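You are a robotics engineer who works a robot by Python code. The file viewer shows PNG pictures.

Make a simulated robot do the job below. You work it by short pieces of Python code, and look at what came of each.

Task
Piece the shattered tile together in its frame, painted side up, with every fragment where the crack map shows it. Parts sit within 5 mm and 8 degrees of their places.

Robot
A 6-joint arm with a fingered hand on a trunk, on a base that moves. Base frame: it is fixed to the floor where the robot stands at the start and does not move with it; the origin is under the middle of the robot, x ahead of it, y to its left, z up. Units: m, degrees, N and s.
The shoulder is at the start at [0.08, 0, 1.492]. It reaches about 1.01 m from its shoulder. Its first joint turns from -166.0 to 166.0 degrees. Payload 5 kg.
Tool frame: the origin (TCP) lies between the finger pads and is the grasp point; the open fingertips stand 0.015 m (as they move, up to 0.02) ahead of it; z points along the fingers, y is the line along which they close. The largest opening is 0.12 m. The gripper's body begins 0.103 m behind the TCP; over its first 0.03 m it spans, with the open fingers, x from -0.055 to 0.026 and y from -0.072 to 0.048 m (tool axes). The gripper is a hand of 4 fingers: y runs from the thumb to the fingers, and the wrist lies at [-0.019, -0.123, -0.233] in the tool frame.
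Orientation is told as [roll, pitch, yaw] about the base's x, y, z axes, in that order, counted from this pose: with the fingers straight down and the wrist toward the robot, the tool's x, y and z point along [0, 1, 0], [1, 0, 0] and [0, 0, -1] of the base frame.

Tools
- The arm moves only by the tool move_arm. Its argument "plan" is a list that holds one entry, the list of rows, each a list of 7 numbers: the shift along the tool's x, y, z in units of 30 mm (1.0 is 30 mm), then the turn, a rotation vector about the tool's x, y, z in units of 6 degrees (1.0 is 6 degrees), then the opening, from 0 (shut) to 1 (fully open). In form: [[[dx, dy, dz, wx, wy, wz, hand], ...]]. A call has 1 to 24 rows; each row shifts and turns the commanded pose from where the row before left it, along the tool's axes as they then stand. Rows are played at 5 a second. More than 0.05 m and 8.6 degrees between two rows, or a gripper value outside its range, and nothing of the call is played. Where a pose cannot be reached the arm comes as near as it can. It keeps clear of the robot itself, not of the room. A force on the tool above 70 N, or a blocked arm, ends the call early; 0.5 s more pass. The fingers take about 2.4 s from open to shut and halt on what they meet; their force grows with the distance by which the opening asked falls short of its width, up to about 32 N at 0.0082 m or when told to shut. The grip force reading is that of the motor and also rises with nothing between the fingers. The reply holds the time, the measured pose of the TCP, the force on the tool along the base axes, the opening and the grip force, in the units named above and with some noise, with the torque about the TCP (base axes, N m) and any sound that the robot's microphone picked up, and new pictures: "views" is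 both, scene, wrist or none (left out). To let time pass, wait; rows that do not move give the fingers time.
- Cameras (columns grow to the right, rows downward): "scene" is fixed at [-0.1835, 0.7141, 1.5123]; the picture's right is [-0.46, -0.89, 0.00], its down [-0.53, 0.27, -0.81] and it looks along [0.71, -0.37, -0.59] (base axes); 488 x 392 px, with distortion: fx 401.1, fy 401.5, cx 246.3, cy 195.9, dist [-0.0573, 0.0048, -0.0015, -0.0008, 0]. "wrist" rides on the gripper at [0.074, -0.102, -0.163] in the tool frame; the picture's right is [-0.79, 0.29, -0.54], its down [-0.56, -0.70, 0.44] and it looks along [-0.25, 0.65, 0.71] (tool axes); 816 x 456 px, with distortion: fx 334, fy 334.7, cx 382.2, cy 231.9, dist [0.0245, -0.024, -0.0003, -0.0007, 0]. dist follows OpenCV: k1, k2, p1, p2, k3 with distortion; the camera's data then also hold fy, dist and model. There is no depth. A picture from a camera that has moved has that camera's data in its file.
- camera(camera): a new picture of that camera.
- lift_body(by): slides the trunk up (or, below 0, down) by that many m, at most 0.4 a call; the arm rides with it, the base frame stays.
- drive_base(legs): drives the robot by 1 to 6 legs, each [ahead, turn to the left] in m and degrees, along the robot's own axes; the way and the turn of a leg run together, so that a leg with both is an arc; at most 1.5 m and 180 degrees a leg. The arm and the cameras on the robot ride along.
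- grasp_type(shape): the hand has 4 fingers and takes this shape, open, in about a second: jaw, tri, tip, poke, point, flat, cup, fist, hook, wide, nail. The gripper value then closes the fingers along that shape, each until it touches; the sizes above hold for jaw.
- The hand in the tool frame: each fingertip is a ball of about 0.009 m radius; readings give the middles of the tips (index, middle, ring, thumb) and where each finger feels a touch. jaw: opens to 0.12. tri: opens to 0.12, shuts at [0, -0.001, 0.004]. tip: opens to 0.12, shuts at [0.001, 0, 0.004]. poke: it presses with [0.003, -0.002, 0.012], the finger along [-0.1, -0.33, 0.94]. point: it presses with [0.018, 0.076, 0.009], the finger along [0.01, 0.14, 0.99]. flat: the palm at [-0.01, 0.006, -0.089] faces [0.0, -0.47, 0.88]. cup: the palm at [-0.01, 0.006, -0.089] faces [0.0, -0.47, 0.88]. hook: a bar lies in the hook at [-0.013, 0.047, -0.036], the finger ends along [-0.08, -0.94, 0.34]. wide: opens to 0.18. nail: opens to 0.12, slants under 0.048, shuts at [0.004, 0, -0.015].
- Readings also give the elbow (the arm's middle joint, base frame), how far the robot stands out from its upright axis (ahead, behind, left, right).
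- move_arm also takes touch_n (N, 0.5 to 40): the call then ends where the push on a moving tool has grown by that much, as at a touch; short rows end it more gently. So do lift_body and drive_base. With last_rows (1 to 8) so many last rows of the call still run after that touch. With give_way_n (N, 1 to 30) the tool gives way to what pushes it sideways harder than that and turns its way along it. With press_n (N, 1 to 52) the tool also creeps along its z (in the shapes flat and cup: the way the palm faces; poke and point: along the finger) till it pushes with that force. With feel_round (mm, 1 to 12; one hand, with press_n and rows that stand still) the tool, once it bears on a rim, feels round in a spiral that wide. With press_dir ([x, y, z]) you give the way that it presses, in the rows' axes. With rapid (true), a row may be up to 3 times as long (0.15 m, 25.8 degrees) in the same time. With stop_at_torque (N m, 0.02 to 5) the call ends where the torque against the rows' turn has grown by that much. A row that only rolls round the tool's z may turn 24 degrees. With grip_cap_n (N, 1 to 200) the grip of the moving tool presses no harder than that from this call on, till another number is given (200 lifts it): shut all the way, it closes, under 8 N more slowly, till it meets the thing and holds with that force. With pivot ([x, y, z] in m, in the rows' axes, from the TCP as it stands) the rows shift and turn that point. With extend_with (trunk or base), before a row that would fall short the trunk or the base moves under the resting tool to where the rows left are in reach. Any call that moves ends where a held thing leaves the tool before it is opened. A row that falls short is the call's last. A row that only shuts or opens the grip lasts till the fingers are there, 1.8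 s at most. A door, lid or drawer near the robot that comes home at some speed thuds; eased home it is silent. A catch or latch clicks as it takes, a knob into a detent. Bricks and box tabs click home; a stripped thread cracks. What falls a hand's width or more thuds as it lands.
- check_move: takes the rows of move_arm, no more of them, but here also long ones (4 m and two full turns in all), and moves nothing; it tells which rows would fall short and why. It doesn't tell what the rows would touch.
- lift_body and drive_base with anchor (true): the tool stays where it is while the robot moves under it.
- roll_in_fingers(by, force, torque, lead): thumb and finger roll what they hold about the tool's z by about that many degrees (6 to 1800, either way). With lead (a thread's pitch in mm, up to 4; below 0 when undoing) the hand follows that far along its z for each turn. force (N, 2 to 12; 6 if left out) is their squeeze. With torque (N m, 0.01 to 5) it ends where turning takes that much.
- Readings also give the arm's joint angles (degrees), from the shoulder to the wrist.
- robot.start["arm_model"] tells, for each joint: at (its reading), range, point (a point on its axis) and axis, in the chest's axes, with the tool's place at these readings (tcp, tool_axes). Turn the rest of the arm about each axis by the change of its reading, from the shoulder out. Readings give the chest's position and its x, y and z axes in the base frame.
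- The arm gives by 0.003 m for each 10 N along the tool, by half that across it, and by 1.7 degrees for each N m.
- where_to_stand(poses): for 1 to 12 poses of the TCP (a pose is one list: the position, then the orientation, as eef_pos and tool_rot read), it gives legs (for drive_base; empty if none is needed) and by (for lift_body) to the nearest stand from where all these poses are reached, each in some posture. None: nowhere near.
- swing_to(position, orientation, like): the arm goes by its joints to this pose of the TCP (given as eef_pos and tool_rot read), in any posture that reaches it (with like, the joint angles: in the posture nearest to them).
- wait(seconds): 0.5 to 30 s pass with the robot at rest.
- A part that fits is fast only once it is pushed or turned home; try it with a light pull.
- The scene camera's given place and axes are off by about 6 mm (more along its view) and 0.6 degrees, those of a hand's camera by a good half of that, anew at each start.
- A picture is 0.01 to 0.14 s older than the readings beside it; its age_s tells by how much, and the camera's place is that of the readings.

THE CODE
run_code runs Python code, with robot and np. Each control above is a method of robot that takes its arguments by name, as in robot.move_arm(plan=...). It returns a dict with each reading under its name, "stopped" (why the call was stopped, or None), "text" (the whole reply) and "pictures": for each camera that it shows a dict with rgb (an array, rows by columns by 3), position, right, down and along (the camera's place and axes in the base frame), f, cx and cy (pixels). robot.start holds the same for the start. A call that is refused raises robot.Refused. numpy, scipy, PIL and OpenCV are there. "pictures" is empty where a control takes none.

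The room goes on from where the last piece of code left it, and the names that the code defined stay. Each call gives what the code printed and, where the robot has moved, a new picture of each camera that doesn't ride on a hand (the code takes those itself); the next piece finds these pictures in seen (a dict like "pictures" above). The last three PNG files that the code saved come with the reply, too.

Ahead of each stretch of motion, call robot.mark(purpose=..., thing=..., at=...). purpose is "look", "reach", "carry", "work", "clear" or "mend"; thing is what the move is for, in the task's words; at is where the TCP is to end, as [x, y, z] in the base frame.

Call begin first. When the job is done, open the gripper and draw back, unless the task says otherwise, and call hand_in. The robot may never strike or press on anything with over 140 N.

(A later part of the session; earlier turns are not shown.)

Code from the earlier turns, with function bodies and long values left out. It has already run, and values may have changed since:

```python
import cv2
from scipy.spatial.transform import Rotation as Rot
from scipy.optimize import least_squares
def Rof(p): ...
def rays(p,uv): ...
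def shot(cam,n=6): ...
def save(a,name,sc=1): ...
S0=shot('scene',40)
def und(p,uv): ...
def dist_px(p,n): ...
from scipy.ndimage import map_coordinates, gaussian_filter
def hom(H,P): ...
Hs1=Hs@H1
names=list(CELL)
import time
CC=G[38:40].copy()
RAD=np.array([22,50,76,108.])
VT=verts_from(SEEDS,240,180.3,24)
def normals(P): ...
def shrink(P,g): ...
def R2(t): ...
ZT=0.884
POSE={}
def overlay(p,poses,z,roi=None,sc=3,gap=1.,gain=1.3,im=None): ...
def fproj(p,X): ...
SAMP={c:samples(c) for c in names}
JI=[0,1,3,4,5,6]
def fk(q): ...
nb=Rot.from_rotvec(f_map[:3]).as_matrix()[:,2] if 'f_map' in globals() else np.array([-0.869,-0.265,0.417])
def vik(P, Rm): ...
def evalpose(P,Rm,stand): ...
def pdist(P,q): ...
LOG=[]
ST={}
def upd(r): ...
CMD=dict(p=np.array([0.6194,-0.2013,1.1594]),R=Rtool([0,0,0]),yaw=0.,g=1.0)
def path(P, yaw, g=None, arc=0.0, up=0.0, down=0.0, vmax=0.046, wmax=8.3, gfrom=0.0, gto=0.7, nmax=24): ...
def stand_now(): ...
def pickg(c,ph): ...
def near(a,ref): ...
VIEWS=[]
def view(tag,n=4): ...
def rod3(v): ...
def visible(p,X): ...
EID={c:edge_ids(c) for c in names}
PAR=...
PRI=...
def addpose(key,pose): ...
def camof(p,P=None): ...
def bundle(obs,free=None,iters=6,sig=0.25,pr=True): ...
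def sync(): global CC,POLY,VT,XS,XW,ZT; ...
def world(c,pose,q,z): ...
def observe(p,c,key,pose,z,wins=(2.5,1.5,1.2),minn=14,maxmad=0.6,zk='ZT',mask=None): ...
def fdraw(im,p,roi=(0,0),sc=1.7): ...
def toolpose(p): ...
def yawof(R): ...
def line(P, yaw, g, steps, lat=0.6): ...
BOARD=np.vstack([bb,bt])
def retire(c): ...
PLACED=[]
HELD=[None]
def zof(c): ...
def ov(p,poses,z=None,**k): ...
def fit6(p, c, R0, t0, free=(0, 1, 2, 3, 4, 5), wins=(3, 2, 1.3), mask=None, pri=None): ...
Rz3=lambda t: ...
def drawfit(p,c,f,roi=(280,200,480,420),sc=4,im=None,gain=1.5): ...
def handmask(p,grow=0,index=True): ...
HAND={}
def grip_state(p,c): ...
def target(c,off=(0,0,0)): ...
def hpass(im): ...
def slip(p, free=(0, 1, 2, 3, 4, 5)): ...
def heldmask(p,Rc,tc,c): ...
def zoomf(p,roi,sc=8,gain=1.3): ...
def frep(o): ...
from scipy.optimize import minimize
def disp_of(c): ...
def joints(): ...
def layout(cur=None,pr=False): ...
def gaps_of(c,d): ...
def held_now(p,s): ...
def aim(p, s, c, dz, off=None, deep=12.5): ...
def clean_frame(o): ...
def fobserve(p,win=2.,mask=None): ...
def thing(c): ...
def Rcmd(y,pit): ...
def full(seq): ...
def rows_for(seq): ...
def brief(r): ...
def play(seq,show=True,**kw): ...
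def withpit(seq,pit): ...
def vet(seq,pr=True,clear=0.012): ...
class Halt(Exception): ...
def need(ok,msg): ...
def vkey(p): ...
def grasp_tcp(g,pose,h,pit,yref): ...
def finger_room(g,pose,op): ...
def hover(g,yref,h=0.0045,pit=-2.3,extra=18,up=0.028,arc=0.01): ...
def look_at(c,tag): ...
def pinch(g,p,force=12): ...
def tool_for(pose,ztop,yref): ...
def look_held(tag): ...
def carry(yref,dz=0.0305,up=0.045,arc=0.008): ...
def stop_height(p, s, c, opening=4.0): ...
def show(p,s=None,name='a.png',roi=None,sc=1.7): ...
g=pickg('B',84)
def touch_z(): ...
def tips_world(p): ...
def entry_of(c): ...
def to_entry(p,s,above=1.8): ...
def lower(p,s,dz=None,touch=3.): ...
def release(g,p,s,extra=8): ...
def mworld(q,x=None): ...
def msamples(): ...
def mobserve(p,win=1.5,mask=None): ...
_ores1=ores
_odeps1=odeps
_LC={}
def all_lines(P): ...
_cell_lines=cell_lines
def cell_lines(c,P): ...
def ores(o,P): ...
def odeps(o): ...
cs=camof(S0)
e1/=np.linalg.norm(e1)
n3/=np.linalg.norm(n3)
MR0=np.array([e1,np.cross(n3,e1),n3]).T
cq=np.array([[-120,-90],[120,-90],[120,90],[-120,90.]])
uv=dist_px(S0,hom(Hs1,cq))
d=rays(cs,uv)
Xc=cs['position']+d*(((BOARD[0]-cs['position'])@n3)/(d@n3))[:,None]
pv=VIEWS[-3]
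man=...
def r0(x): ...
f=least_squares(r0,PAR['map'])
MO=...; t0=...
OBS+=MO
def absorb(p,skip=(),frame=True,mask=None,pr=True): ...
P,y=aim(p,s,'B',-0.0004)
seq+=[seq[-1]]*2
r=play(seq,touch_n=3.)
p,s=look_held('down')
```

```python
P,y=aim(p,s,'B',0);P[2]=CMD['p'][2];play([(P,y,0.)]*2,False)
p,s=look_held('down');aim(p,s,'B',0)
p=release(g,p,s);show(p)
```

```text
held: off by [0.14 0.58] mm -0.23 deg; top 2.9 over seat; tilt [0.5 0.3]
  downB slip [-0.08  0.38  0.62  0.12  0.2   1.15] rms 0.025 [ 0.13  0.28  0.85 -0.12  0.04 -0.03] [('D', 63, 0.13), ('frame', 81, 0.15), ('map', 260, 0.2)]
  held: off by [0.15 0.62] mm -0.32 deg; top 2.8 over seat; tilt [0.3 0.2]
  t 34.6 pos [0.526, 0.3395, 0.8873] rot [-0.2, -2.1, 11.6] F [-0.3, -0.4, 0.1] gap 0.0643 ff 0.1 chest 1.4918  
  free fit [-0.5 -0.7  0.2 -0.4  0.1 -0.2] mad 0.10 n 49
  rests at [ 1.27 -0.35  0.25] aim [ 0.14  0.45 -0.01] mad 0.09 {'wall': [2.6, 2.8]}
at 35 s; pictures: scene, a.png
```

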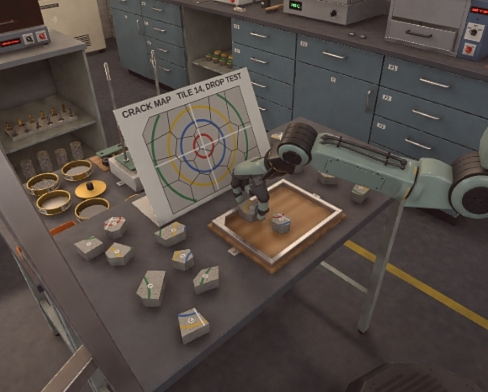

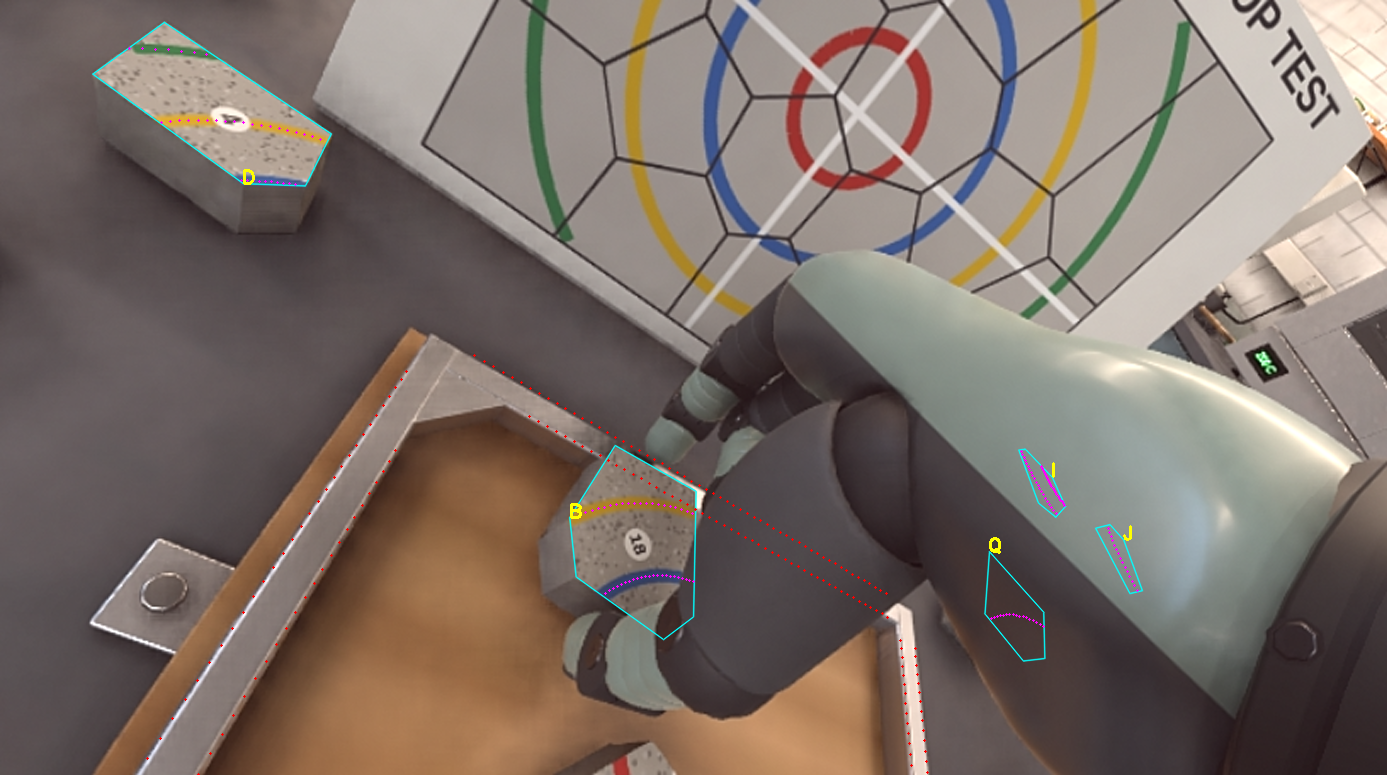

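```python
bundle(OBS,iters=3)
print(disp_of('M').round(2),disp_of('B').round(2));L,gp_,J=layout(None,True)
# pair each view with the log entry of the same reading
def logof(v):
    for cm,r in LOG[::-1]:
        if np.allclose(r['eef_pos'],v['tcp'],atol=1e-6): return cm,r
prev=None
for v in VIEWS[1:]:
    l=logof(v)
    if l is None: continue
    cm,r=l;tp,Rt=toolpose(v);o=np.array([0,0,1.492])
    qt=vik((tp-o)[None],Rt[None])[0][0][JI];qc=vik((cm['p']-o)[None],cm['R'][None])[0][0][JI];qr=np.array(r['joint angles'])[JI]
    if prev is not None: print('%-8s'%v['tag'],'S' if r['stopped'] else ' ','dcmd',(qc-prev[1]).round(2),'err',(qt-qc).round(2),'read-cmd',(qr-qc).round(1),'mm',((tp-cm['p'])*1000).round(1))
    prev=(qt,qc)
```

```text
mad 0.159
  XS [ 1.68 -7.22 -4.37 -0.24 -0.5   0.23] +- [1.28 1.27 1.04 0.03 0.06 0.04]
  ZT [875.42] +- [0.59]
  gap [0.69 0.5 ] +- [0.02 0.05]
  sc [-0.64] +- [0.13]
  CC [-7.99  3.98] +- [0.03 0.03]
  dims [120.2   89.96  23.96] +- [0.04 0.04 0.35]
  XW [ 1.46  3.42 -0.96 -0.27  0.09 -0.04] +- [0.49 0.47 0.64 0.05 0.04 0.05]
  fr [475.09 284.4  -73.32 869.72] +- [0.42 0.43 0.06 0.59]
  fd [121.02  91.06  10.6   12.  ] +- [0.12 0.1  0.02 1.  ]
  ZF [884.35] +- [0.49]
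  map [ 7.0721e+02  3.7043e+02  9.7420e+02 -1.7000e-01  3.8000e-01  3.6000e-01
  1.3615e+02] +- [0.33 0.32 0.6  0.02 0.02 0.06 0.14]
  V18 [ 0.08  0.31  0.65 -0.12  0.02 -0.04] +- [0.26 0.25 0.21 0.03 0.04 0.03]
  V19 [ 0.09  0.21  0.72 -0.11  0.03 -0.03] +- [0.26 0.25 0.21 0.03 0.04 0.03]
  V20 [ 0.09  0.25  0.72 -0.11  0.04 -0.03] +- [0.26 0.25 0.21 0.03 0.04 0.03]
[ 0.17 -0.29 -0.15] [ 1.21 -0.32  0.22]
min gap 1.18 median 1.79
hoverM     dcmd [ -9.85   5.38 -31.36   6.1    6.7  -36.23] err [-0.07  0.06 -0.31 -0.14 -0.06 -0.05] read-cmd [-0.1  0.  -0.2 -0.1 -0.   0. ] mm [-1.   0.3 -1.5]
atM        dcmd [ -0.55   1.54 -12.11   0.13   8.92  -5.74] err [-0.    0.16 -0.4  -0.06 -0.1  -0.14] read-cmd [-0.   0.2 -0.2 -0.1 -0.1 -0. ] mm [-0.8 -0.1 -0.9]
hoverM2    dcmd [ -3.3   11.94 -14.68   0.12   4.17   0.98] err [-0.05  0.14 -0.37 -0.15 -0.22 -0.03] read-cmd [-0.1  0.1 -0.2 -0.1 -0.2 -0. ] mm [-1.7  0.3 -0.9]
atM2       dcmd [-0.18  0.62 -8.43  1.06  9.5  -0.47] err [ 0.01 -0.25  0.41 -0.29 -0.14  0.37] read-cmd [-0.  -0.3  0.6 -0.3 -0.1  0.3] mm [-1.3 -0.8 -0.9]
gripM      dcmd [0. 0. 0. 0. 0. 0.] err [ 0.01 -0.36  0.54 -0.28 -0.05  0.29] read-cmd [-0.  -0.4  0.7 -0.3 -0.1  0.3] mm [-1.2 -0.9 -1.4]
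preM       dcmd [-59.82 -41.47  71.16 -71.93 -19.6  149.17] err [-0.16 -0.2   0.02 -0.34  0.24  0.17] read-cmd [-0.2 -0.2  0.2 -0.2 -0.   0.2] mm [-0.3 -0.6 -0.5]
lowM       dcmd [ 0.02 -0.29 -4.01 -0.11  3.52  2.47] err [ 0.02 -0.12 -0.07 -0.05  0.25  0.05] read-cmd [-0.  -0.2  0.1  0.   0.2 -0. ] mm [ 0.  -0.6 -1.1]
downM    S dcmd [-0.03 -0.12 -0.95 -0.03  0.92  0.55] err [-0.08 -0.02  0.53 -0.06 -0.41 -0.18] read-cmd [-0.1 -0.1  0.8 -0.  -0.4 -0.3] mm [-0.3  0.1  3.2]
adjM       dcmd [ 0.01 -0.08  0.57  0.   -0.45 -0.21] err [ 0.02 -0.02  0.05 -0.04  0.12 -0.06] read-cmd [ 0.1 -0.1  0.4  0.1  0.  -0.2] mm [0.4 0.1 0.3]
relM       dcmd [0. 0. 0. 0. 0. 0.] err [ 0.08 -0.07  0.07 -0.03  0.16 -0.1 ] read-cmd [ 0.1 -0.1  0.3  0.1  0.  -0.2] mm [ 0.6 -0.4  0.2]
hoverB     dcmd [  67.54   25.22  -31.47   65.29   15.26 -120.44] err [ 0.08 -0.16  0.42  0.17 -0.33  0.26] read-cmd [ 0.2 -0.2  0.4  0.2 -0.2  0.2] mm [-1.3  0.5  1.2]
atB        dcmd [-0.02  0.81 -7.3   1.44  5.43 -3.83] err [-0.03 -0.03  0.05  0.1   0.03  0.41] read-cmd [-0.  -0.1  0.3  0.  -0.1  0.5] mm [0.1 1.  0.4]
gripB      dcmd [0. 0. 0. 0. 0. 0.] err [-0.02 -0.06  0.08  0.03  0.05  0.41] read-cmd [ 0.1  0.  -0.   0.1 -0.2  0. ] mm [-0.1  0.6  0.1]
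preB       dcmd [-58.7  -19.3   35.14 -54.13  -5.78  92.64] err [ 0.36 -0.13  0.11  0.49  0.16 -0.39] read-cmd [ 0.3 -0.2  0.3  0.5  0.2 -0.4] mm [ 0.4 -1.6 -0.6]
lowB       dcmd [-0.24 -0.18 -2.49 -0.55  2.36  1.38] err [ 0.11  0.1  -0.08  0.16 -0.12  0.16] read-cmd [ 0.   0.   0.2  0.1 -0.1  0.1] mm [0.5 0.  0. ]
downB    S dcmd [ 0.25 -0.32 -1.28  0.12  1.73  0.01] err [ 0.09  0.04 -0.21  0.11  0.22  0.16] read-cmd [ 0.1 -0.1  0.1  0.1  0.2  0.1] mm [ 0.5  0.2 -0.9]
downB    S dcmd [ 0.37 -0.24  0.47  0.98  0.37 -1.74] err [-0.01  0.15 -0.39 -0.1  -0.03  0.05] read-cmd [ 0.   0.1 -0.2 -0.1 -0.1 -0.1] mm [ 0.3 -0.2 -1.7]
downB      dcmd [-0.11  0.1  -0.13 -0.2  -0.09  0.35] err [ 0.1   0.02 -0.26  0.1   0.13 -0.28] read-cmd [ 0.1 -0.  -0.1  0.1  0.1 -0.4] mm [ 0.1 -0.8 -1.8]
relB       dcmd [0. 0. 0. 0. 0. 0.] err [ 0.12  0.07 -0.29  0.18  0.04 -0.34] read-cmd [ 0.1 -0.  -0.1  0.1  0.  -0.4] mm [ 0.  -0.7 -1.9]
at 35 s; pictures: none, as the robot has not moved
```

```python
def still(seq,n=2): return seq+[seq[-1]]*n
def hover(g,yref,h=0.006,pit=-1.2,extra=18,up=0.028,arc=0.01,hov=.032):
    c=g['c'];g.update(h=h,pit=pit);room=finger_room(g,POSE[c],g['w']+extra);need(room[0]>2,'no finger room %s'%(room,))
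    P,y=grasp_tcp(g,POSE[c],h,pit,yref)
    seq=still(withpit(path(P+[0,0,hov],y,(g['w']+extra)/120,up=up,down=0.012,arc=arc,gfrom=.25,gto=.8),pit),1);need(vet(seq),'path to hover')
    robot.mark(purpose='reach',thing=thing(c),at=P.round(3).tolist());r=play(seq,False);need(not r['stopped'],'stopped')
    return look_at(c,'hover')
def pinch(g,p,force=12):
    c=g['c'];tp,Rt=toolpose(p);P,y=grasp_tcp(g,POSE[c],g['h'],g['pit'],CMD['yaw'])
    seq=line(CMD['p']+P-tp,CMD['yaw']+near(y-yawof(Rt),0),CMD['g'],[1,1.7,1.2,.5]);need(vet(seq,False),'descent')
    r=play(seq,False);need(not r['stopped'],'stopped');p=look_at(c,'at');tp,Rt=toolpose(p);P,y=grasp_tcp(g,POSE[c],g['h'],g['pit'],CMD['yaw']);print('  grasp error mm',((P-tp)*1000).round(1))
    need(abs(P-tp).max()<.0022 and (tp-P)[2]<g['h']-.001,'off');return close(g,force)
def close(g,force=12):
    c=g['c'];r=play([(CMD['p'],CMD['yaw'],0.)],grip_cap_n=force);p=view('grip'+c);HELD[0]=c;absorb(p,pr=False,mask=None);f=grip_state(p,c)
    need(r['finger_force']>force*.6 and abs(r['finger_gap']*1000-g['w'])<8 and f['mad']<.5,'grip doubtful');return p
def solid_gaps(c):
    L,_,J=layout(c);x=np.concatenate([L[n] for n in names]);i=names.index(c);A=[];g0=[]
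    for row,g_,a,b in J:
        if c in(a,b):
            o=b if a==c else a
            if o in PLACED or o=='wall': A.append(row[3*i:3*i+3]);g0.append(g_+row@x)
    return L[c],np.array(A).reshape(-1,3),np.array(g0)
def entry_off(c):
    # where to pass the top of the neighbours: as far from them as the open sides allow (2 mm at most)
    d,A,g0=solid_gaps(c)
    if not len(A): return d
    f=lambda y:np.exp(-(g0+A@y-2.)/.5).sum()+.06*(y[:2]@y[:2])+.5*y[2]**2
    return d+minimize(f,np.zeros(3)).x
def carry(yref,above=4.0,up=0.045,arc=0.008):
    c=HELD[0];dz=(25+above)/1000;P,y=tool_for(target(c,entry_off(c)),PAR['ZF'][0]/1000+dz,yref)
    seq=still(path(P,y,up=up,down=0.014,arc=arc));need(vet(seq),'carry path')
    robot.mark(purpose='carry',thing=thing(c)+' to its place in the frame',at=(P-[0,0,dz]).round(3).tolist());r=play(seq,False);need(not r['stopped'],'stopped')
    return look_held('pre')
WALLZ=3.3;NBZ=1.0
def stop_height(p,s,c,opening=4.):
    R,t=held_now(p,s);T=target(c,layout(c)[0][c]);tw=tips_world(p);Rd=R2(T[2]-np.arctan2(R[1,0],R[0,0]));x=PAR['fr'];a,b=PAR['fd'][:2];need_=0;why=None
    d=Rd@(tw[0]-tw[1])[:2];d/=np.linalg.norm(d)
    for k,sg in ((0,1),(1,-1)):
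        hk=(t[2]-tw[k,2])*1000;rr=(8.6,9.6)[k]
        for ex in (0,opening/2,opening+2):
            q=(T[:2]+Rd@(tw[k,:2]-t[:2]))*1000+sg*d*ex;obst=[(max(pdist(world(o,POSE[o],shrink(POLY[o],.7),0)[:,:2]*1000,q),0),NBZ,o) for o in PLACED]
            qf=R2(np.radians(x[2])).T@(q-x[:2]);obst.append((max(min(a-abs(qf[0]),b-abs(qf[1]),(187.5-(qf[1]-qf[0]))/2**.5),0),x[3]+.8+WALLZ-PAR['ZF'][0],'wall'))
            for dd,zt,o in obst:
                if dd<rr+.5:
                    v=zt+hk+np.sqrt(max(rr*rr-max(dd-.5,0)**2,0))
                    if v>need_: need_,why=v,(o,'IT'[k])
    print('  tips under top',((t[2]-tw[:,2])*1000).round(1),'must stop %.1f mm above seat'%need_,why);return need_
def lower(p,s,dz=None,touch=3.):
    c=HELD[0];e=entry_of(c);st=stop_height(p,s,c);dz=(st+.3 if st>0.2 else -0.3) if dz is None else dz
    d1=entry_off(c);d2=layout(c)[0][c];print('  entry',d1.round(1),gaps_of(c,d1),'final',d2.round(1),gaps_of(c,d2))
    R,t=held_now(p,s);z=t[2]*1000-PAR['ZF'][0];P1,y1=aim(p,s,c,0,d1);P2,y2=aim(p,s,c,0,d2)
    zs=[z-1.2]
    while zs[-1]>dz+1e-6:
        u=zs[-1];stp=(1.3 if u<e+3 else min(4.5,u-e-1.7)) if u>e-1.5 else min(4.,max(1.3,(u-dz)/2.5));zs.append(u-stp if u-stp>dz+.7 else dz)
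    hi=max(e-3,dz+3);lo=max(dz+2,hi-8);seq=[]
    for u in zs:
        w=float(np.clip((hi-u)/max(hi-lo,1e-3),0,1));seq.append((P1+(P2-P1)*w+[0,0,u/1000],y1+(y2-y1)*w,0.))
    r=play(seq,touch_n=touch);p,s=look_held('down');aim(p,s,c,0);return p,s
def glob():
    bundle(OBS,iters=2,pr=False);print('  XW',PAR['XW'].round(2),'ZT',PAR['ZT'].round(1),'ZF',PAR['ZF'].round(1),'sc',PAR['sc'].round(2),'fr',PAR['fr'].round(2),{c:disp_of(c).round(1).tolist() for c in PLACED});layout(None,True)
PRI['ZF']=(PAR['ZF'].copy(),np.array([1.5]))
g=pickg('F',90)
p=hover(g,27);p=pinch(g,p);save(drawfit(p,'F',HAND['f']),'b.png')
p,s=carry(17);aim(p,s,'F',0,entry_off('F'));stop_height(p,s,'F');show(p,s)
```

```text
rows 10 joint margin 26.9 board 0.085 | every row is in reach
  hoverF [ 0.25 -0.71  0.37  0.1  -0.19  0.06] [('F', 54, 0.29), ('G', 21, 0.22), ('K', 14, 0.15), ('M', 24, 0.29), ('O', 15, 0.19), ('Q', 61, 0.11), ('frame', 171, 0.25), ('map', 68, 0.17)]
  atF [ 0.24 -0.04 -0.46 -0.03 -0.14  0.04] [('F', 43, 0.27), ('I', 29, 0.15), ('N', 21, 0.22), ('Q', 53, 0.15), ('frame', 160, 0.3), ('map', 46, 0.18)]
  grasp error mm [-1.  -0.4  0.4]
  t 39.7 pos [0.4647, 0.0323, 0.8745] rot [-0.2, -0.9, 26.8] F [-1.0, 0.6, -0.7] gap 0.0332 ff 12.3 chest 1.4918 [[0.0003, 0.0163, 0.0039], None, None, [-0.0014, -0.0223, 0.0029]] 
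in hand F moved [-0.89 -0.31  0.51] mad 0.22 n 31 top centre in tool [-1.2 -2.  -2.6] tips under top [8.2 6. ]
  rows 13 joint margin 26.0 board 0.119 | every row is in reach
  preF slip [-0.1   0.22  0.18 -0.61  0.51  0.72] rms 0.018 [ 0.87 -1.12 -0.16  0.09  0.14  0.02] [('A', 19, 0.31), ('D', 63, 0.45), ('E', 14, 1.11), ('H', 19, 0.25), ('L', 47, 0.26), ('frame', 86, 0.28), ('map', 294, 0.21)]
  held: off by [-0.11  0.73] mm 0.69 deg; top 26.7 over seat; tilt [-0.5 -0.8]
  tips under top [6.4 6.4] must stop 0.0 mm above seat None
at 43 s; pictures: scene, b.png, a.png
```

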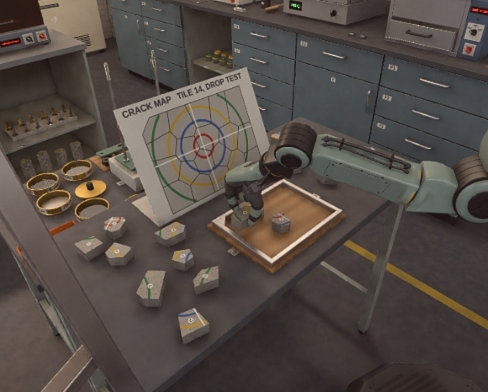

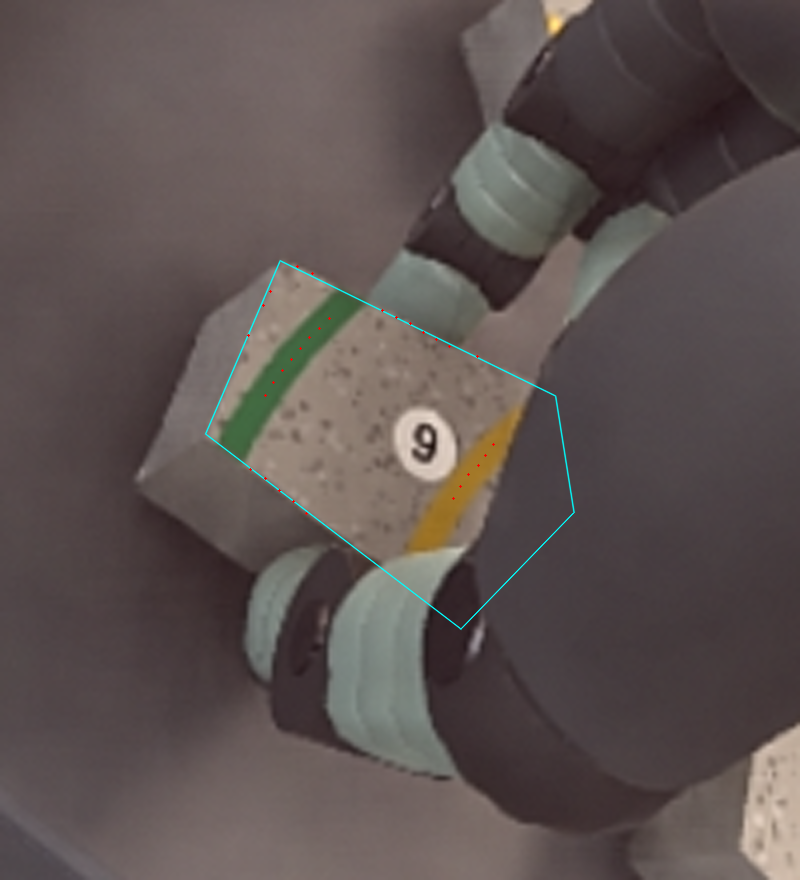

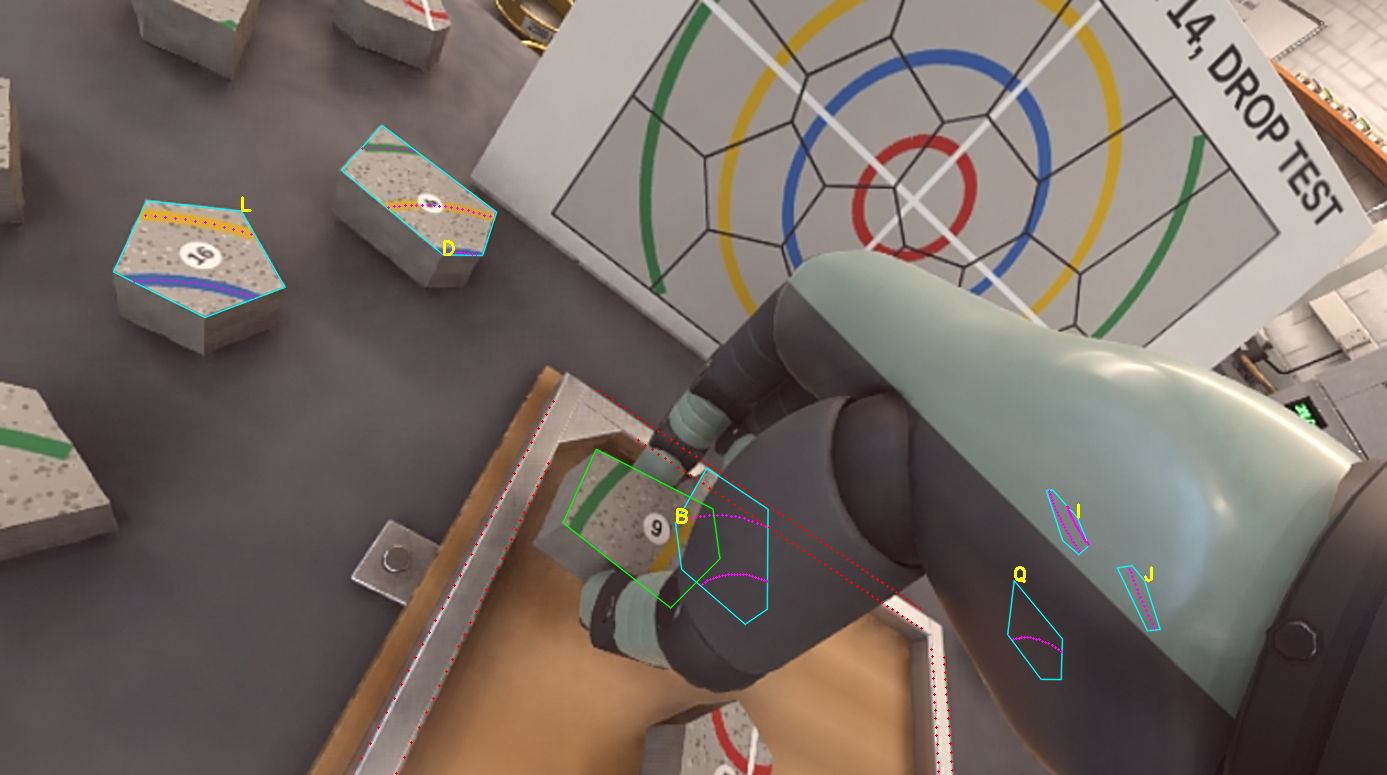

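```python
glob()
def stats():
    d={}
    for o in OBS:
        if o['p'] is not S0: d.setdefault(o['c'] if o['c'] in('map','frame') else 'piece',[]).append(ores(o,PAR))
    return {k:float(round(1.48*np.median(abs(np.concatenate(v))),3)) for k,v in d.items()}
print(stats())
import copy
PARsave=copy.deepcopy(PAR);_ores2=ores;_odeps2=odeps
PAR['K']=np.zeros(6);PRI['K']=(np.zeros(6),np.array([1,3,3,1,.5,1.]))
def ores(o,P):
    if o['p']['rgb'].shape[1]<600: return _ores2(o,P)
    k=P['K'];n=o['n'][:,:2];r2=(n*n).sum(1,keepdims=True);o2=dict(o);o2['n']=np.c_[n*(1+(k[0]+k[3]*r2+k[5]*r2*r2)/100)*[1,1+k[4]/100]+k[1:3]/334,o['n'][:,2]];return _ores2(o2,P)
def odeps(o): return _odeps2(o)+(['K'] if o['p']['rgb'].shape[1]>600 else [])
bundle(OBS,iters=3);print(stats())
for o in OBS:
    if o['c']=='frame': print(o['p']['tag'],frep(o))
```

```text
XW [ 1.37  3.73 -1.03 -0.23  0.1  -0.07] ZT [875.6] ZF [884.3] sc [-0.61] fr [475.37 284.41 -73.26 870.05] {'M': [0.4, -0.0, -0.1], 'B': [1.3, -0.2, 0.3]}
min gap 1.12 median 1.71
{'piece': 0.15, 'frame': 0.185, 'map': 0.185}
mad 0.152
  XS [ 1.01 -5.92 -3.2  -0.24 -0.46  0.26] +- [1.13 1.12 1.53 0.03 0.05 0.04]
  ZT [875.71] +- [1.34]
  gap [0.68 0.5 ] +- [0.02 0.05]
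  sc [-0.45] +- [0.12]
  CC [-7.98  3.97] +- [0.03 0.03]
  dims [120.18  89.95  24.06] +- [0.03 0.03 0.14]
  XW [ 1.9   3.74 -0.26 -0.34 -0.09 -0.03] +- [0.48 0.46 1.34 0.04 0.04 0.05]
  K [ 0.33  2.08 -0.48  0.06  0.07 -0.02] +- [0.06 0.11 0.11 0.05 0.02 0.03]
  fr [474.98 284.79 -73.36 870.05] +- [0.41 0.41 0.06 1.34]
  fd [121.14  90.99  10.69  12.  ] +- [0.12 0.09 0.02 1.  ]
  ZF [884.54] +- [1.33]
  map [ 7.0751e+02  3.7073e+02  9.7460e+02 -1.6000e-01  4.7000e-01  3.2000e-01
  1.3624e+02] +- [0.32 0.32 1.33 0.01 0.02 0.06 0.13]
  V22 [ 0.17 -0.11  0.06 -0.02 -0.02  0.04] +- [0.2  0.22 0.19 0.03 0.03 0.03]
  V23 [-0.01 -0.08 -0.2  -0.01 -0.05  0.03] +- [0.21 0.24 0.19 0.03 0.03 0.03]
  V24 [ 0.86 -0.21 -0.65  0.01  0.03 -0.05] +- [0.29 0.28 0.21 0.03 0.03 0.03]
{'piece': 0.143, 'frame': 0.167, 'map': 0.156}
mid Ri -0.24(23) Ro 0.49(24) Fi -0.46(40) Fo 0.07(40)
hoverM Ri -0.10(43) Ro 0.50(43) Fi 0.24(41) Fo -0.04(43) Ni 0.24(9) No -0.03(7)
atM Ri -0.05(27) Ro 0.56(32) Fi -0.26(18) Fo -0.09(21)
hoverM2 Ri -0.06(28) Ro 0.48(28) Fi -0.00(23) Fo -0.20(25)
atM2 Ri 0.03(11) Ro 0.47(17) Fi 0.11(6) Fo -0.21(7)
gripM Ri 0.07(11) Ro 0.48(17) Fi 0.15(5) Fo -0.20(7)
preM Li 0.03(34) Lo -0.04(40) Fi 0.67(43) Fo 0.10(52) Ni 0.08(20) No -0.14(31)
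lowM Li 0.12(33) Lo -0.08(39) Ro 0.31(4) Fi 0.79(42) Fo 0.17(53) Ni 0.13(29) No -0.18(29)
downM Li 0.09(33) Lo -0.10(39) Ri -1.65(4) Ro 0.14(5) Fi 0.77(42) Fo 0.15(53) Ni 0.13(29) No -0.13(28)
adjM Li 0.12(33) Lo -0.11(40) Ri -1.86(3) Ro 0.09(4) Fi 0.69(43) Fo 0.13(51) Ni 0.14(27) No -0.14(29)
relM Li 0.12(33) Lo -0.09(40) Ri -1.70(3) Ro 0.09(4) Fi 0.67(43) Fo 0.13(52) Ni 0.14(28) No -0.14(29)
preB Li -0.02(21) Lo 0.03(29) Ri -0.09(4) Ro -0.07(14) Fi -0.75(8) Fo 0.08(15)
lowB Li -0.08(21) Lo 0.05(29) Ri 1.15(4) Ro -0.08(14) Fi -0.85(6) Fo 0.02(15)
downB Li 0.01(21) Lo 0.01(29) Ri 1.25(13) Ro -0.21(14) Fi -0.89(6) Fo 0.05(15)
downB Li 0.04(22) Lo 0.02(30) Ri 1.06(4) Ro -0.11(13) Fi -0.90(7) Fo 0.12(5)
downB Li 0.07(22) Lo -0.01(30) Ri 1.14(5) Ro -0.05(13) Fi -0.90(7) Fo 0.15(4)
relB Li 0.07(22) Lo -0.02(30) Ri 1.05(5) Ro -0.06(13) Fi -0.90(7) Fo 0.11(5)
hoverF Ri -0.17(43) Ro 0.27(43) Fo -0.13(32) Ni -0.06(35) No 0.43(17)
atF Ri -0.17(43) Ro 0.24(43) Fo -0.07(22) Ni -0.08(31) No 0.43(21)
gripF Ri -0.13(43) Ro 0.23(43) Fo -0.28(22) Ni -0.09(31) No 0.41(28)
preF Li -0.23(28) Lo 0.16(36) Ro -0.19(14) Fi 0.50(6)
at 43 s; pictures: none, as the robot has not moved
```

```python
INTR=dict(f=334.,fy=334.7,cx=382.2,cy=231.9,dist=np.array([0.0245,-0.024,-0.0003,-0.0007,0.]))
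def bake():
    k=PAR['K'].copy();INTR['f']/=1+k[0]/100;INTR['fy']/=(1+k[0]/100)*(1+k[4]/100);INTR['cx']-=k[1];INTR['cy']-=k[2];INTR['dist']=INTR['dist']-[k[3]/100,k[5]/100,0,0,0]
    PRI['K']=(PRI['K'][0]-k,PRI['K'][1]);PAR['K'][:]=0
    for v in VIEWS: v.update(INTR)
    for o in OBS:
        if o['p'] is not S0: o['n']=np.c_[und(o['p'],o['M'][:,1:3]),np.ones(len(o['M']))]
def view(tag,n=4):
    p=shot('wrist',n);p.update(INTR);p['R']=Rof(p);p['tag']=tag;p['tcp']=ST['p'].copy();p['tips']=np.array(ST['r']['fingertips']);p['rot']=ST['r']['tool_rot'];p['cmd']=dict(CMD);VIEWS.append(p);return p
def glob():
    bundle(OBS,iters=2,pr=False);bake();print('  XW',PAR['XW'].round(2),'ZT',PAR['ZT'].round(1),'ZF',PAR['ZF'].round(1),'sc',PAR['sc'].round(2),'fr',PAR['fr'].round(2),{c:disp_of(c).round(1).tolist() for c in PLACED});layout(None,True)
bake();glob();print(INTR,stats())
def cmd_off():
    tp,Rt=toolpose(VIEWS[-1]);return CMD['p']-tp
_tool_for=tool_for
def tool_for(pose,ztop,yref):
    P,y=_tool_for(pose,ztop,yref);return P+cmd_off()*[.5,.5,1],y
print(cmd_off())
grip_state(HAND['p'],'F');s=slip(p);print(s['tool'].round(2))
p,s=lower(p,s);show(p,s)
```

```text
XW [ 2.06  3.99 -0.11 -0.37 -0.11 -0.03] ZT [875.8] ZF [884.6] sc [-0.5] fr [475.13 284.85 -73.36 870.08] {'M': [0.3, -0.2, -0.2], 'B': [1.2, -0.4, 0.2]}
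min gap 1.13 median 1.72
{'f': np.float64(332.899359085585), 'fy': np.float64(333.3051555812627), 'cx': np.float64(379.84906685471185), 'cy': np.float64(232.45692053645067), 'dist': array([ 0.02348957, -0.02337134, -0.0003    , -0.0007    ,  0.        ])} {'piece': 0.146, 'frame': 0.174, 'map': 0.153}
[-4.95393310e-05  4.49282500e-04  2.32353561e-03]
in hand F moved [-0.66 -0.21  0.56] mad 0.18 n 33 top centre in tool [-0.9 -1.8 -2.7] tips under top [8.3 6.1]
[-0.1   0.22  0.18 -0.57  0.51  0.72]
  tips under top [6.4 6.5] must stop 0.0 mm above seat None
  entry [ 0.7 -2.6 -0.1] {'B': [2.8, 2.9], 'wall': [2.8, 2.8]} final [-0.1  0.2 -0.1] {'B': [2.3, 2.4], 'wall': [2.1, 2.0]}
  held: off by [-0.59  0.52] mm 0.77 deg; top 26.3 over seat; tilt [-0.6 -0.7]
  held: off by [1.78 2.03] mm 0.74 deg; top 26.3 over seat; tilt [-0.6 -0.7]
  t 45.2 pos [0.4827, 0.3829, 0.883] rot [0.0, -1.2, 16.3] F [-0.3, -0.7, -1.2] gap 0.0326 ff 12.0 chest 1.4917 [[0.0001, 0.0172, 0.0042], None, None, [-0.0005, -0.0211, 0.0035]] 
  downF slip [-0.17  0.27  0.27 -0.53  0.51  0.73] rms 0.019 [ 0.27 -0.6   0.92  0.06  0.03 -0.14] [('D', 63, 0.16), ('L', 46, 0.19), ('M', 15, 0.39), ('frame', 54, 0.13), ('map', 284, 0.17)]
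  held: off by [-0.29 -0.54] mm 0.21 deg; top 1.0 over seat; tilt [-0.6 -0.7]
at 45 s; pictures: scene, a.png
```

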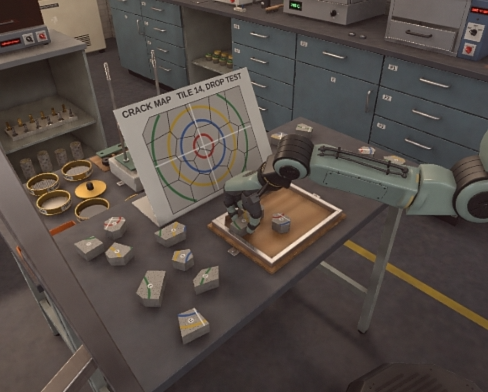

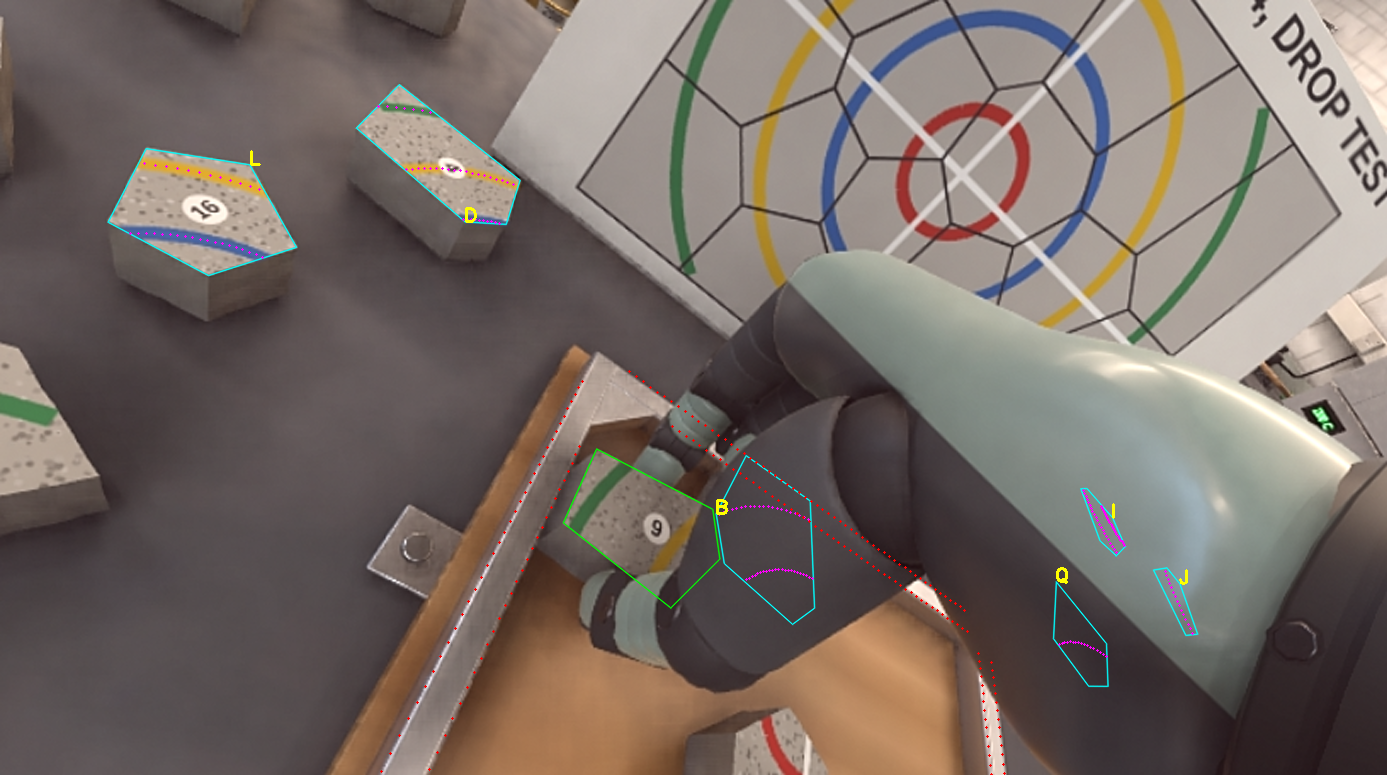

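```python
def seat(p,s,dz=-0.7):
    c=HELD[0];P,y=aim(p,s,c,dz/1000);play([(P,y,0.)]*2);p,s=look_held('seat');aim(p,s,c,0);return p,s
p,s=seat(p,s);p=release(g,p,s);glob()
for c,ph,yr in (('G',196,-99),('K',164,-16),('Q',178,-7)):
    gg=pickg(c,ph);print(c,gg['w'],finger_room(gg,POSE[c],gg['w']+18))
```

```text
held: off by [-0.29 -0.54] mm 0.21 deg; top 1.0 over seat; tilt [-0.6 -0.7]
  t 45.9 pos [0.4825, 0.3827, 0.8825] rot [0.0, -1.3, 16.9] F [0.5, 1.1, 0.8] gap 0.0328 ff 12.1 chest 1.4917 [[0.0, 0.0167, 0.004], None, None, [-0.0011, -0.0209, 0.0034]] 
  seatF slip [-0.08  0.58  0.27 -0.22  0.22  0.87] rms 0.023 [-0.2  -0.91 -0.48 -0.    0.04  0.04] [('A', 14, 0.27), ('D', 63, 0.12), ('L', 46, 0.13), ('M', 17, 0.32), ('frame', 55, 0.13), ('map', 284, 0.18)]
  held: off by [-0.15 -0.72] mm -0.12 deg; top 0.0 over seat; tilt [-0.4 -0.4]
  t 47.4 pos [0.4822, 0.3818, 0.8815] rot [-0.1, -1.3, 16.9] F [-0.5, -0.1, -1.2] gap 0.0467 ff 0.1 chest 1.4923  
  free fit [0.2 0.1 0.1 1.  0.3 0.3] mad 0.20 n 41
  rests at [-0.67  0.69 -0.09] aim [-0.11  0.15 -0.09] mad 0.15 {'B': [2.6, 2.7], 'wall': [1.5, 1.5]}
  XW [ 2.05  4.03 -0.19 -0.39 -0.11 -0.02] ZT [875.9] ZF [884.5] sc [-0.53] fr [475.11 284.87 -73.36 870.18] {'M': [0.3, -0.3, -0.1], 'B': [1.3, -0.2, 0.3], 'F': [-0.7, 0.8, -0.1]}
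min gap 1.13 median 1.73
G 50.130163202597174 (np.float64(39.36176646490709), 'S')
K 45.72471159609256 (np.float64(42.78872669670318), 'S')
Q 51.27049719325716 (np.float64(37.17401387924367), 'K')
at 47 s; pictures: scene
```

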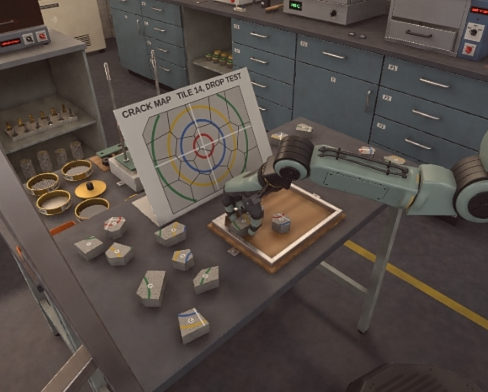

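```python
def margins(c,ph,y1,pit,zs=(1.37,1.41,1.45,1.492,1.52,1.555),st=None):
    gg=pickg(c,ph);st=st or stand_now()[:3];P1,y=grasp_tcp(gg,POSE[c],.005,pit,y1);T=target(c);P2,y2=grasp_tcp(gg,T,.005,pit,0);P2[2]+=.009;out=[]
    for P,yy,up in ((P1,y,.035),(P2,y2,.04)):
        row=[]
        for z in zs:
            m=evalpose(np.array([P,P+[0,0,up]]),Rcmd(np.array([yy,yy]),np.array([pit,pit])),(*st,z));row.append(int(round(m[0].min())))
        out.append((round(yy),row,round(m[1].min()*1000)))
    print(c,ph,'pit',pit,'cost %.1f'%gg['cost'],out)
for pit in (-1,3,6): margins('G',16,81,pit);margins('G',18,81,pit)
margins('G',196,-99,-1)
for a in [('K',164,-16),('Q',178,-7),('J',166,-60),('J',170,-60),('I',224,7),('I',220,7),('N',124,-81),('S',186,11),('O',178,-28),('O',152,-54)]: margins(*a,-1)
margins('I',224,7,5);margins('I',222,7,8)
prev=None
for v in VIEWS:
    if 'cmd' not in v: continue
    cm=v['cmd'];tp,Rt=toolpose(v);o=np.array([0,0,1.492]);qt=vik((tp-o)[None],Rt[None])[0][0][JI];qc=vik((cm['p']-o)[None],cm['R'][None])[0][0][JI]
    if prev is not None: print('%-8s'%v['tag'],'dcmd',(qc-prev[1]).round(2),'dtrue',(qt-prev[0]).round(2),'mm',((tp-cm['p'])*1000).round(1))
    prev=(qt,qc)
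```

```text
G 16 pit -1 cost 1.3 [(81, [-1, 3, 8, 14, 13, -4], 232), (-57, [-11, -7, -2, 3, 7, 12], 160)]
G 18 pit -1 cost 1.5 [(83, [-2, 2, 7, 13, 11, -7], 230), (-55, [-10, -6, -1, 4, 8, 12], 158)]
G 16 pit 3 cost 1.3 [(81, [-2, 3, 8, 14, 17, 4], 227), (-57, [-11, -7, -2, 3, 7, 12], 160)]
G 18 pit 3 cost 1.5 [(83, [-2, 2, 7, 13, 16, 3], 226), (-55, [-11, -6, -1, 4, 8, 13], 157)]
G 16 pit 6 cost 1.3 [(81, [-2, 3, 8, 14, 18, 9], 224), (-57, [-12, -7, -2, 3, 7, 12], 159)]
G 18 pit 6 cost 1.5 [(83, [-3, 2, 7, 13, 17, 7], 223), (-55, [-11, -6, -1, 4, 8, 13], 157)]
G 196 pit -1 cost 1.3 [(-99, [-1, 3, 8, 13, 17, 22], 185), (123, [-1, 3, 7, 13, 16, 21], 155)]
K 164 pit -1 cost 1.8 [(-16, [23, 30, 35, 40, 45, 47], 134), (91, [14, 20, 25, 31, 35, 40], 155)]
Q 178 pit -1 cost 0.1 [(-7, [29, 36, 42, 48, 47, 41], 40), (105, [7, 12, 17, 23, 27, 31], 213)]
J 166 pit -1 cost 1.4 [(-61, [10, -3, -99, -99, -99, -99], 67), (93, [0, 5, 10, 15, 19, 24], 154)]
J 170 pit -1 cost 2.2 [(-57, [14, 3, -99, -99, -99, -99], 64), (97, [-1, 3, 8, 14, 17, 22], 157)]
I 224 pit -1 cost 0.3 [(7, [35, 29, 21, 9, -4, -99], 50), (151, [-20, -16, -11, -5, -1, 4], 121)]
I 220 pit -1 cost 1.1 [(3, [35, 29, 21, 10, -2, -99], 43), (147, [-19, -14, -10, -4, 0, 5], 126)]
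N 124 pit -1 cost 1.7 [(-81, [-3, 2, 7, 13, 16, 21], 215), (51, [20, 24, 29, 35, 39, 44], 151)]
S 186 pit -1 cost 0.2 [(11, [25, 31, 36, 42, 46, 44], 181), (113, [-4, 1, 5, 11, 14, 19], 220)]
O 178 pit -1 cost 1.4 [(-28, [23, 27, 32, 38, 42, 42], 317), (105, [-4, 1, 6, 11, 15, 19], 209)]
O 152 pit -1 cost 2.1 [(-54, [19, 25, 31, 38, 42, 47], 277), (79, [8, 14, 19, 25, 29, 34], 185)]
I 224 pit 5 cost 0.3 [(7, [28, 21, 12, -4, -99, -99], 40), (151, [-20, -15, -10, -4, 0, 5], 143)]
I 222 pit 8 cost 0.6 [(5, [24, 17, 6, -99, -99, -99], 31), (149, [-19, -14, -9, -3, 1, 6], 149)]
seatF    dcmd [ 0.07 -0.13 -0.12  0.12  0.33 -0.19] dtrue [ 0.11 -0.1  -0.03  0.33  0.36 -0.52] mm [ 0.3  0.8 -0.4]
relF     dcmd [0. 0. 0. 0. 0. 0.] dtrue [-0.02  0.01 -0.22 -0.08  0.14  0.07] mm [ 0.3  0.8 -1.7]
at 47 s; pictures: none, as the robot has not moved
```

```python
def trunk(by):
    z0=ST['r']['chest position'][2];r=upd(robot.lift_body(by=float(by)));CMD['p']=CMD['p']+[0,0,by];LOG.append((dict(CMD),r));print('  trunk',z0,'->',r['chest position'][2],r['eef_pos'],r['stopped'] or '');need(not r['stopped'],'trunk');return r
def hover(g,yref,h=0.006,pit=-1.2,extra=18,up=0.028,arc=0.01,hov=.032,sink=0.,mark=True):
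    c=g['c'];g.update(h=h,pit=pit);room=finger_room(g,POSE[c],g['w']+extra);need(room[0]>2,'no finger room %s'%(room,))
    P,y=grasp_tcp(g,POSE[c],h,pit,yref);off=np.r_[0,0,OFFZ[0]]
    seq=withpit(path(P+off+[0,0,hov+sink],y,(g['w']+extra)/120,up=up,down=0 if sink else 0.012,arc=arc,gfrom=.25,gto=.8),pit);seq=seq if sink else still(seq,1);need(vet(seq),'path to hover')
    robot.mark(purpose='reach',thing=thing(c),at=P.round(3).tolist());r=play(seq,False);need(not r['stopped'],'stopped')
    if sink: trunk(-sink)
    return look_at(c,'hover')
OFFZ=[cmd_off()[2]];print(OFFZ)
trunk(0.03)
g=pickg('G',16)
p=hover(g,81,up=0.);p=pinch(g,p);save(drawfit(p,'G',HAND['f']),'b.png')
p,s=carry(-57,above=4.5);aim(p,s,'G',0,entry_off('G'));stop_height(p,s,'G');print(gaps_of('G',entry_off('G')));show(p,s)
```

```text
[np.float64(0.001685257483871161)]
  trunk 1.4923 -> 1.5182 [0.4809, 0.3819, 0.912] 
  rows 14 joint margin 16.4 board 0.119 | every row is in reach
  hoverG [ 1.78 -0.81 -0.39  0.14  0.03  0.05] [('G', 54, 0.22), ('K', 56, 0.12), ('N', 42, 0.21), ('O', 63, 0.24), ('Q', 74, 0.14), ('S', 61, 0.18), ('frame', 148, 0.07), ('map', 268, 0.13)]
  atG [ 0.23 -0.76  0.43  0.07  0.14  0.1 ] [('G', 48, 0.25), ('K', 56, 0.09), ('N', 42, 0.18), ('O', 63, 0.28), ('Q', 63, 0.14), ('S', 61, 0.17), ('frame', 103, 0.08), ('map', 190, 0.17)]
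  grasp error mm [-0.   0.5 -0.4]
  t 54.5 pos [0.6182, -0.1247, 0.875] rot [-0.1, -1.1, 81.4] F [-0.1, -0.5, 0.5] gap 0.0467 ff 11.7 chest 1.522 [[0.0016, 0.0252, 0.004], None, None, [0.0009, -0.0259, 0.0029]] 
in hand G moved [-0.31 -0.08 -0.69] mad 0.24 n 42 top centre in tool [ 3.  -0.  -1.6] tips under top [5.3 4.5]
  rows 22 joint margin 7.4 board 0.138 | every row is in reach
  preG slip [ 0.11 -0.08  0.51 -0.1  -1.   -1.12] rms 0.025 [ 0.51 -0.81  0.2  -0.13 -0.09 -0.03] [('B', 59, 0.24), ('F', 58, 0.18), ('I', 32, 0.09), ('J', 65, 0.16), ('K', 15, 0.22), ('Q', 75, 0.18), ('S', 27, 0.07), ('frame', 124, 0.41), ('map', 117, 0.25)]
  held: off by [-0.74 -0.02] mm -1.18 deg; top 27.9 over seat; tilt [0.6 0.6]
  tips under top [4.5 4.3] must stop 0.0 mm above seat None
{'B': [2.2, 2.3], 'F': [2.0, 1.9], 'M': [1.7, 1.8]}
at 59 s; pictures: scene, b.png, a.png
```

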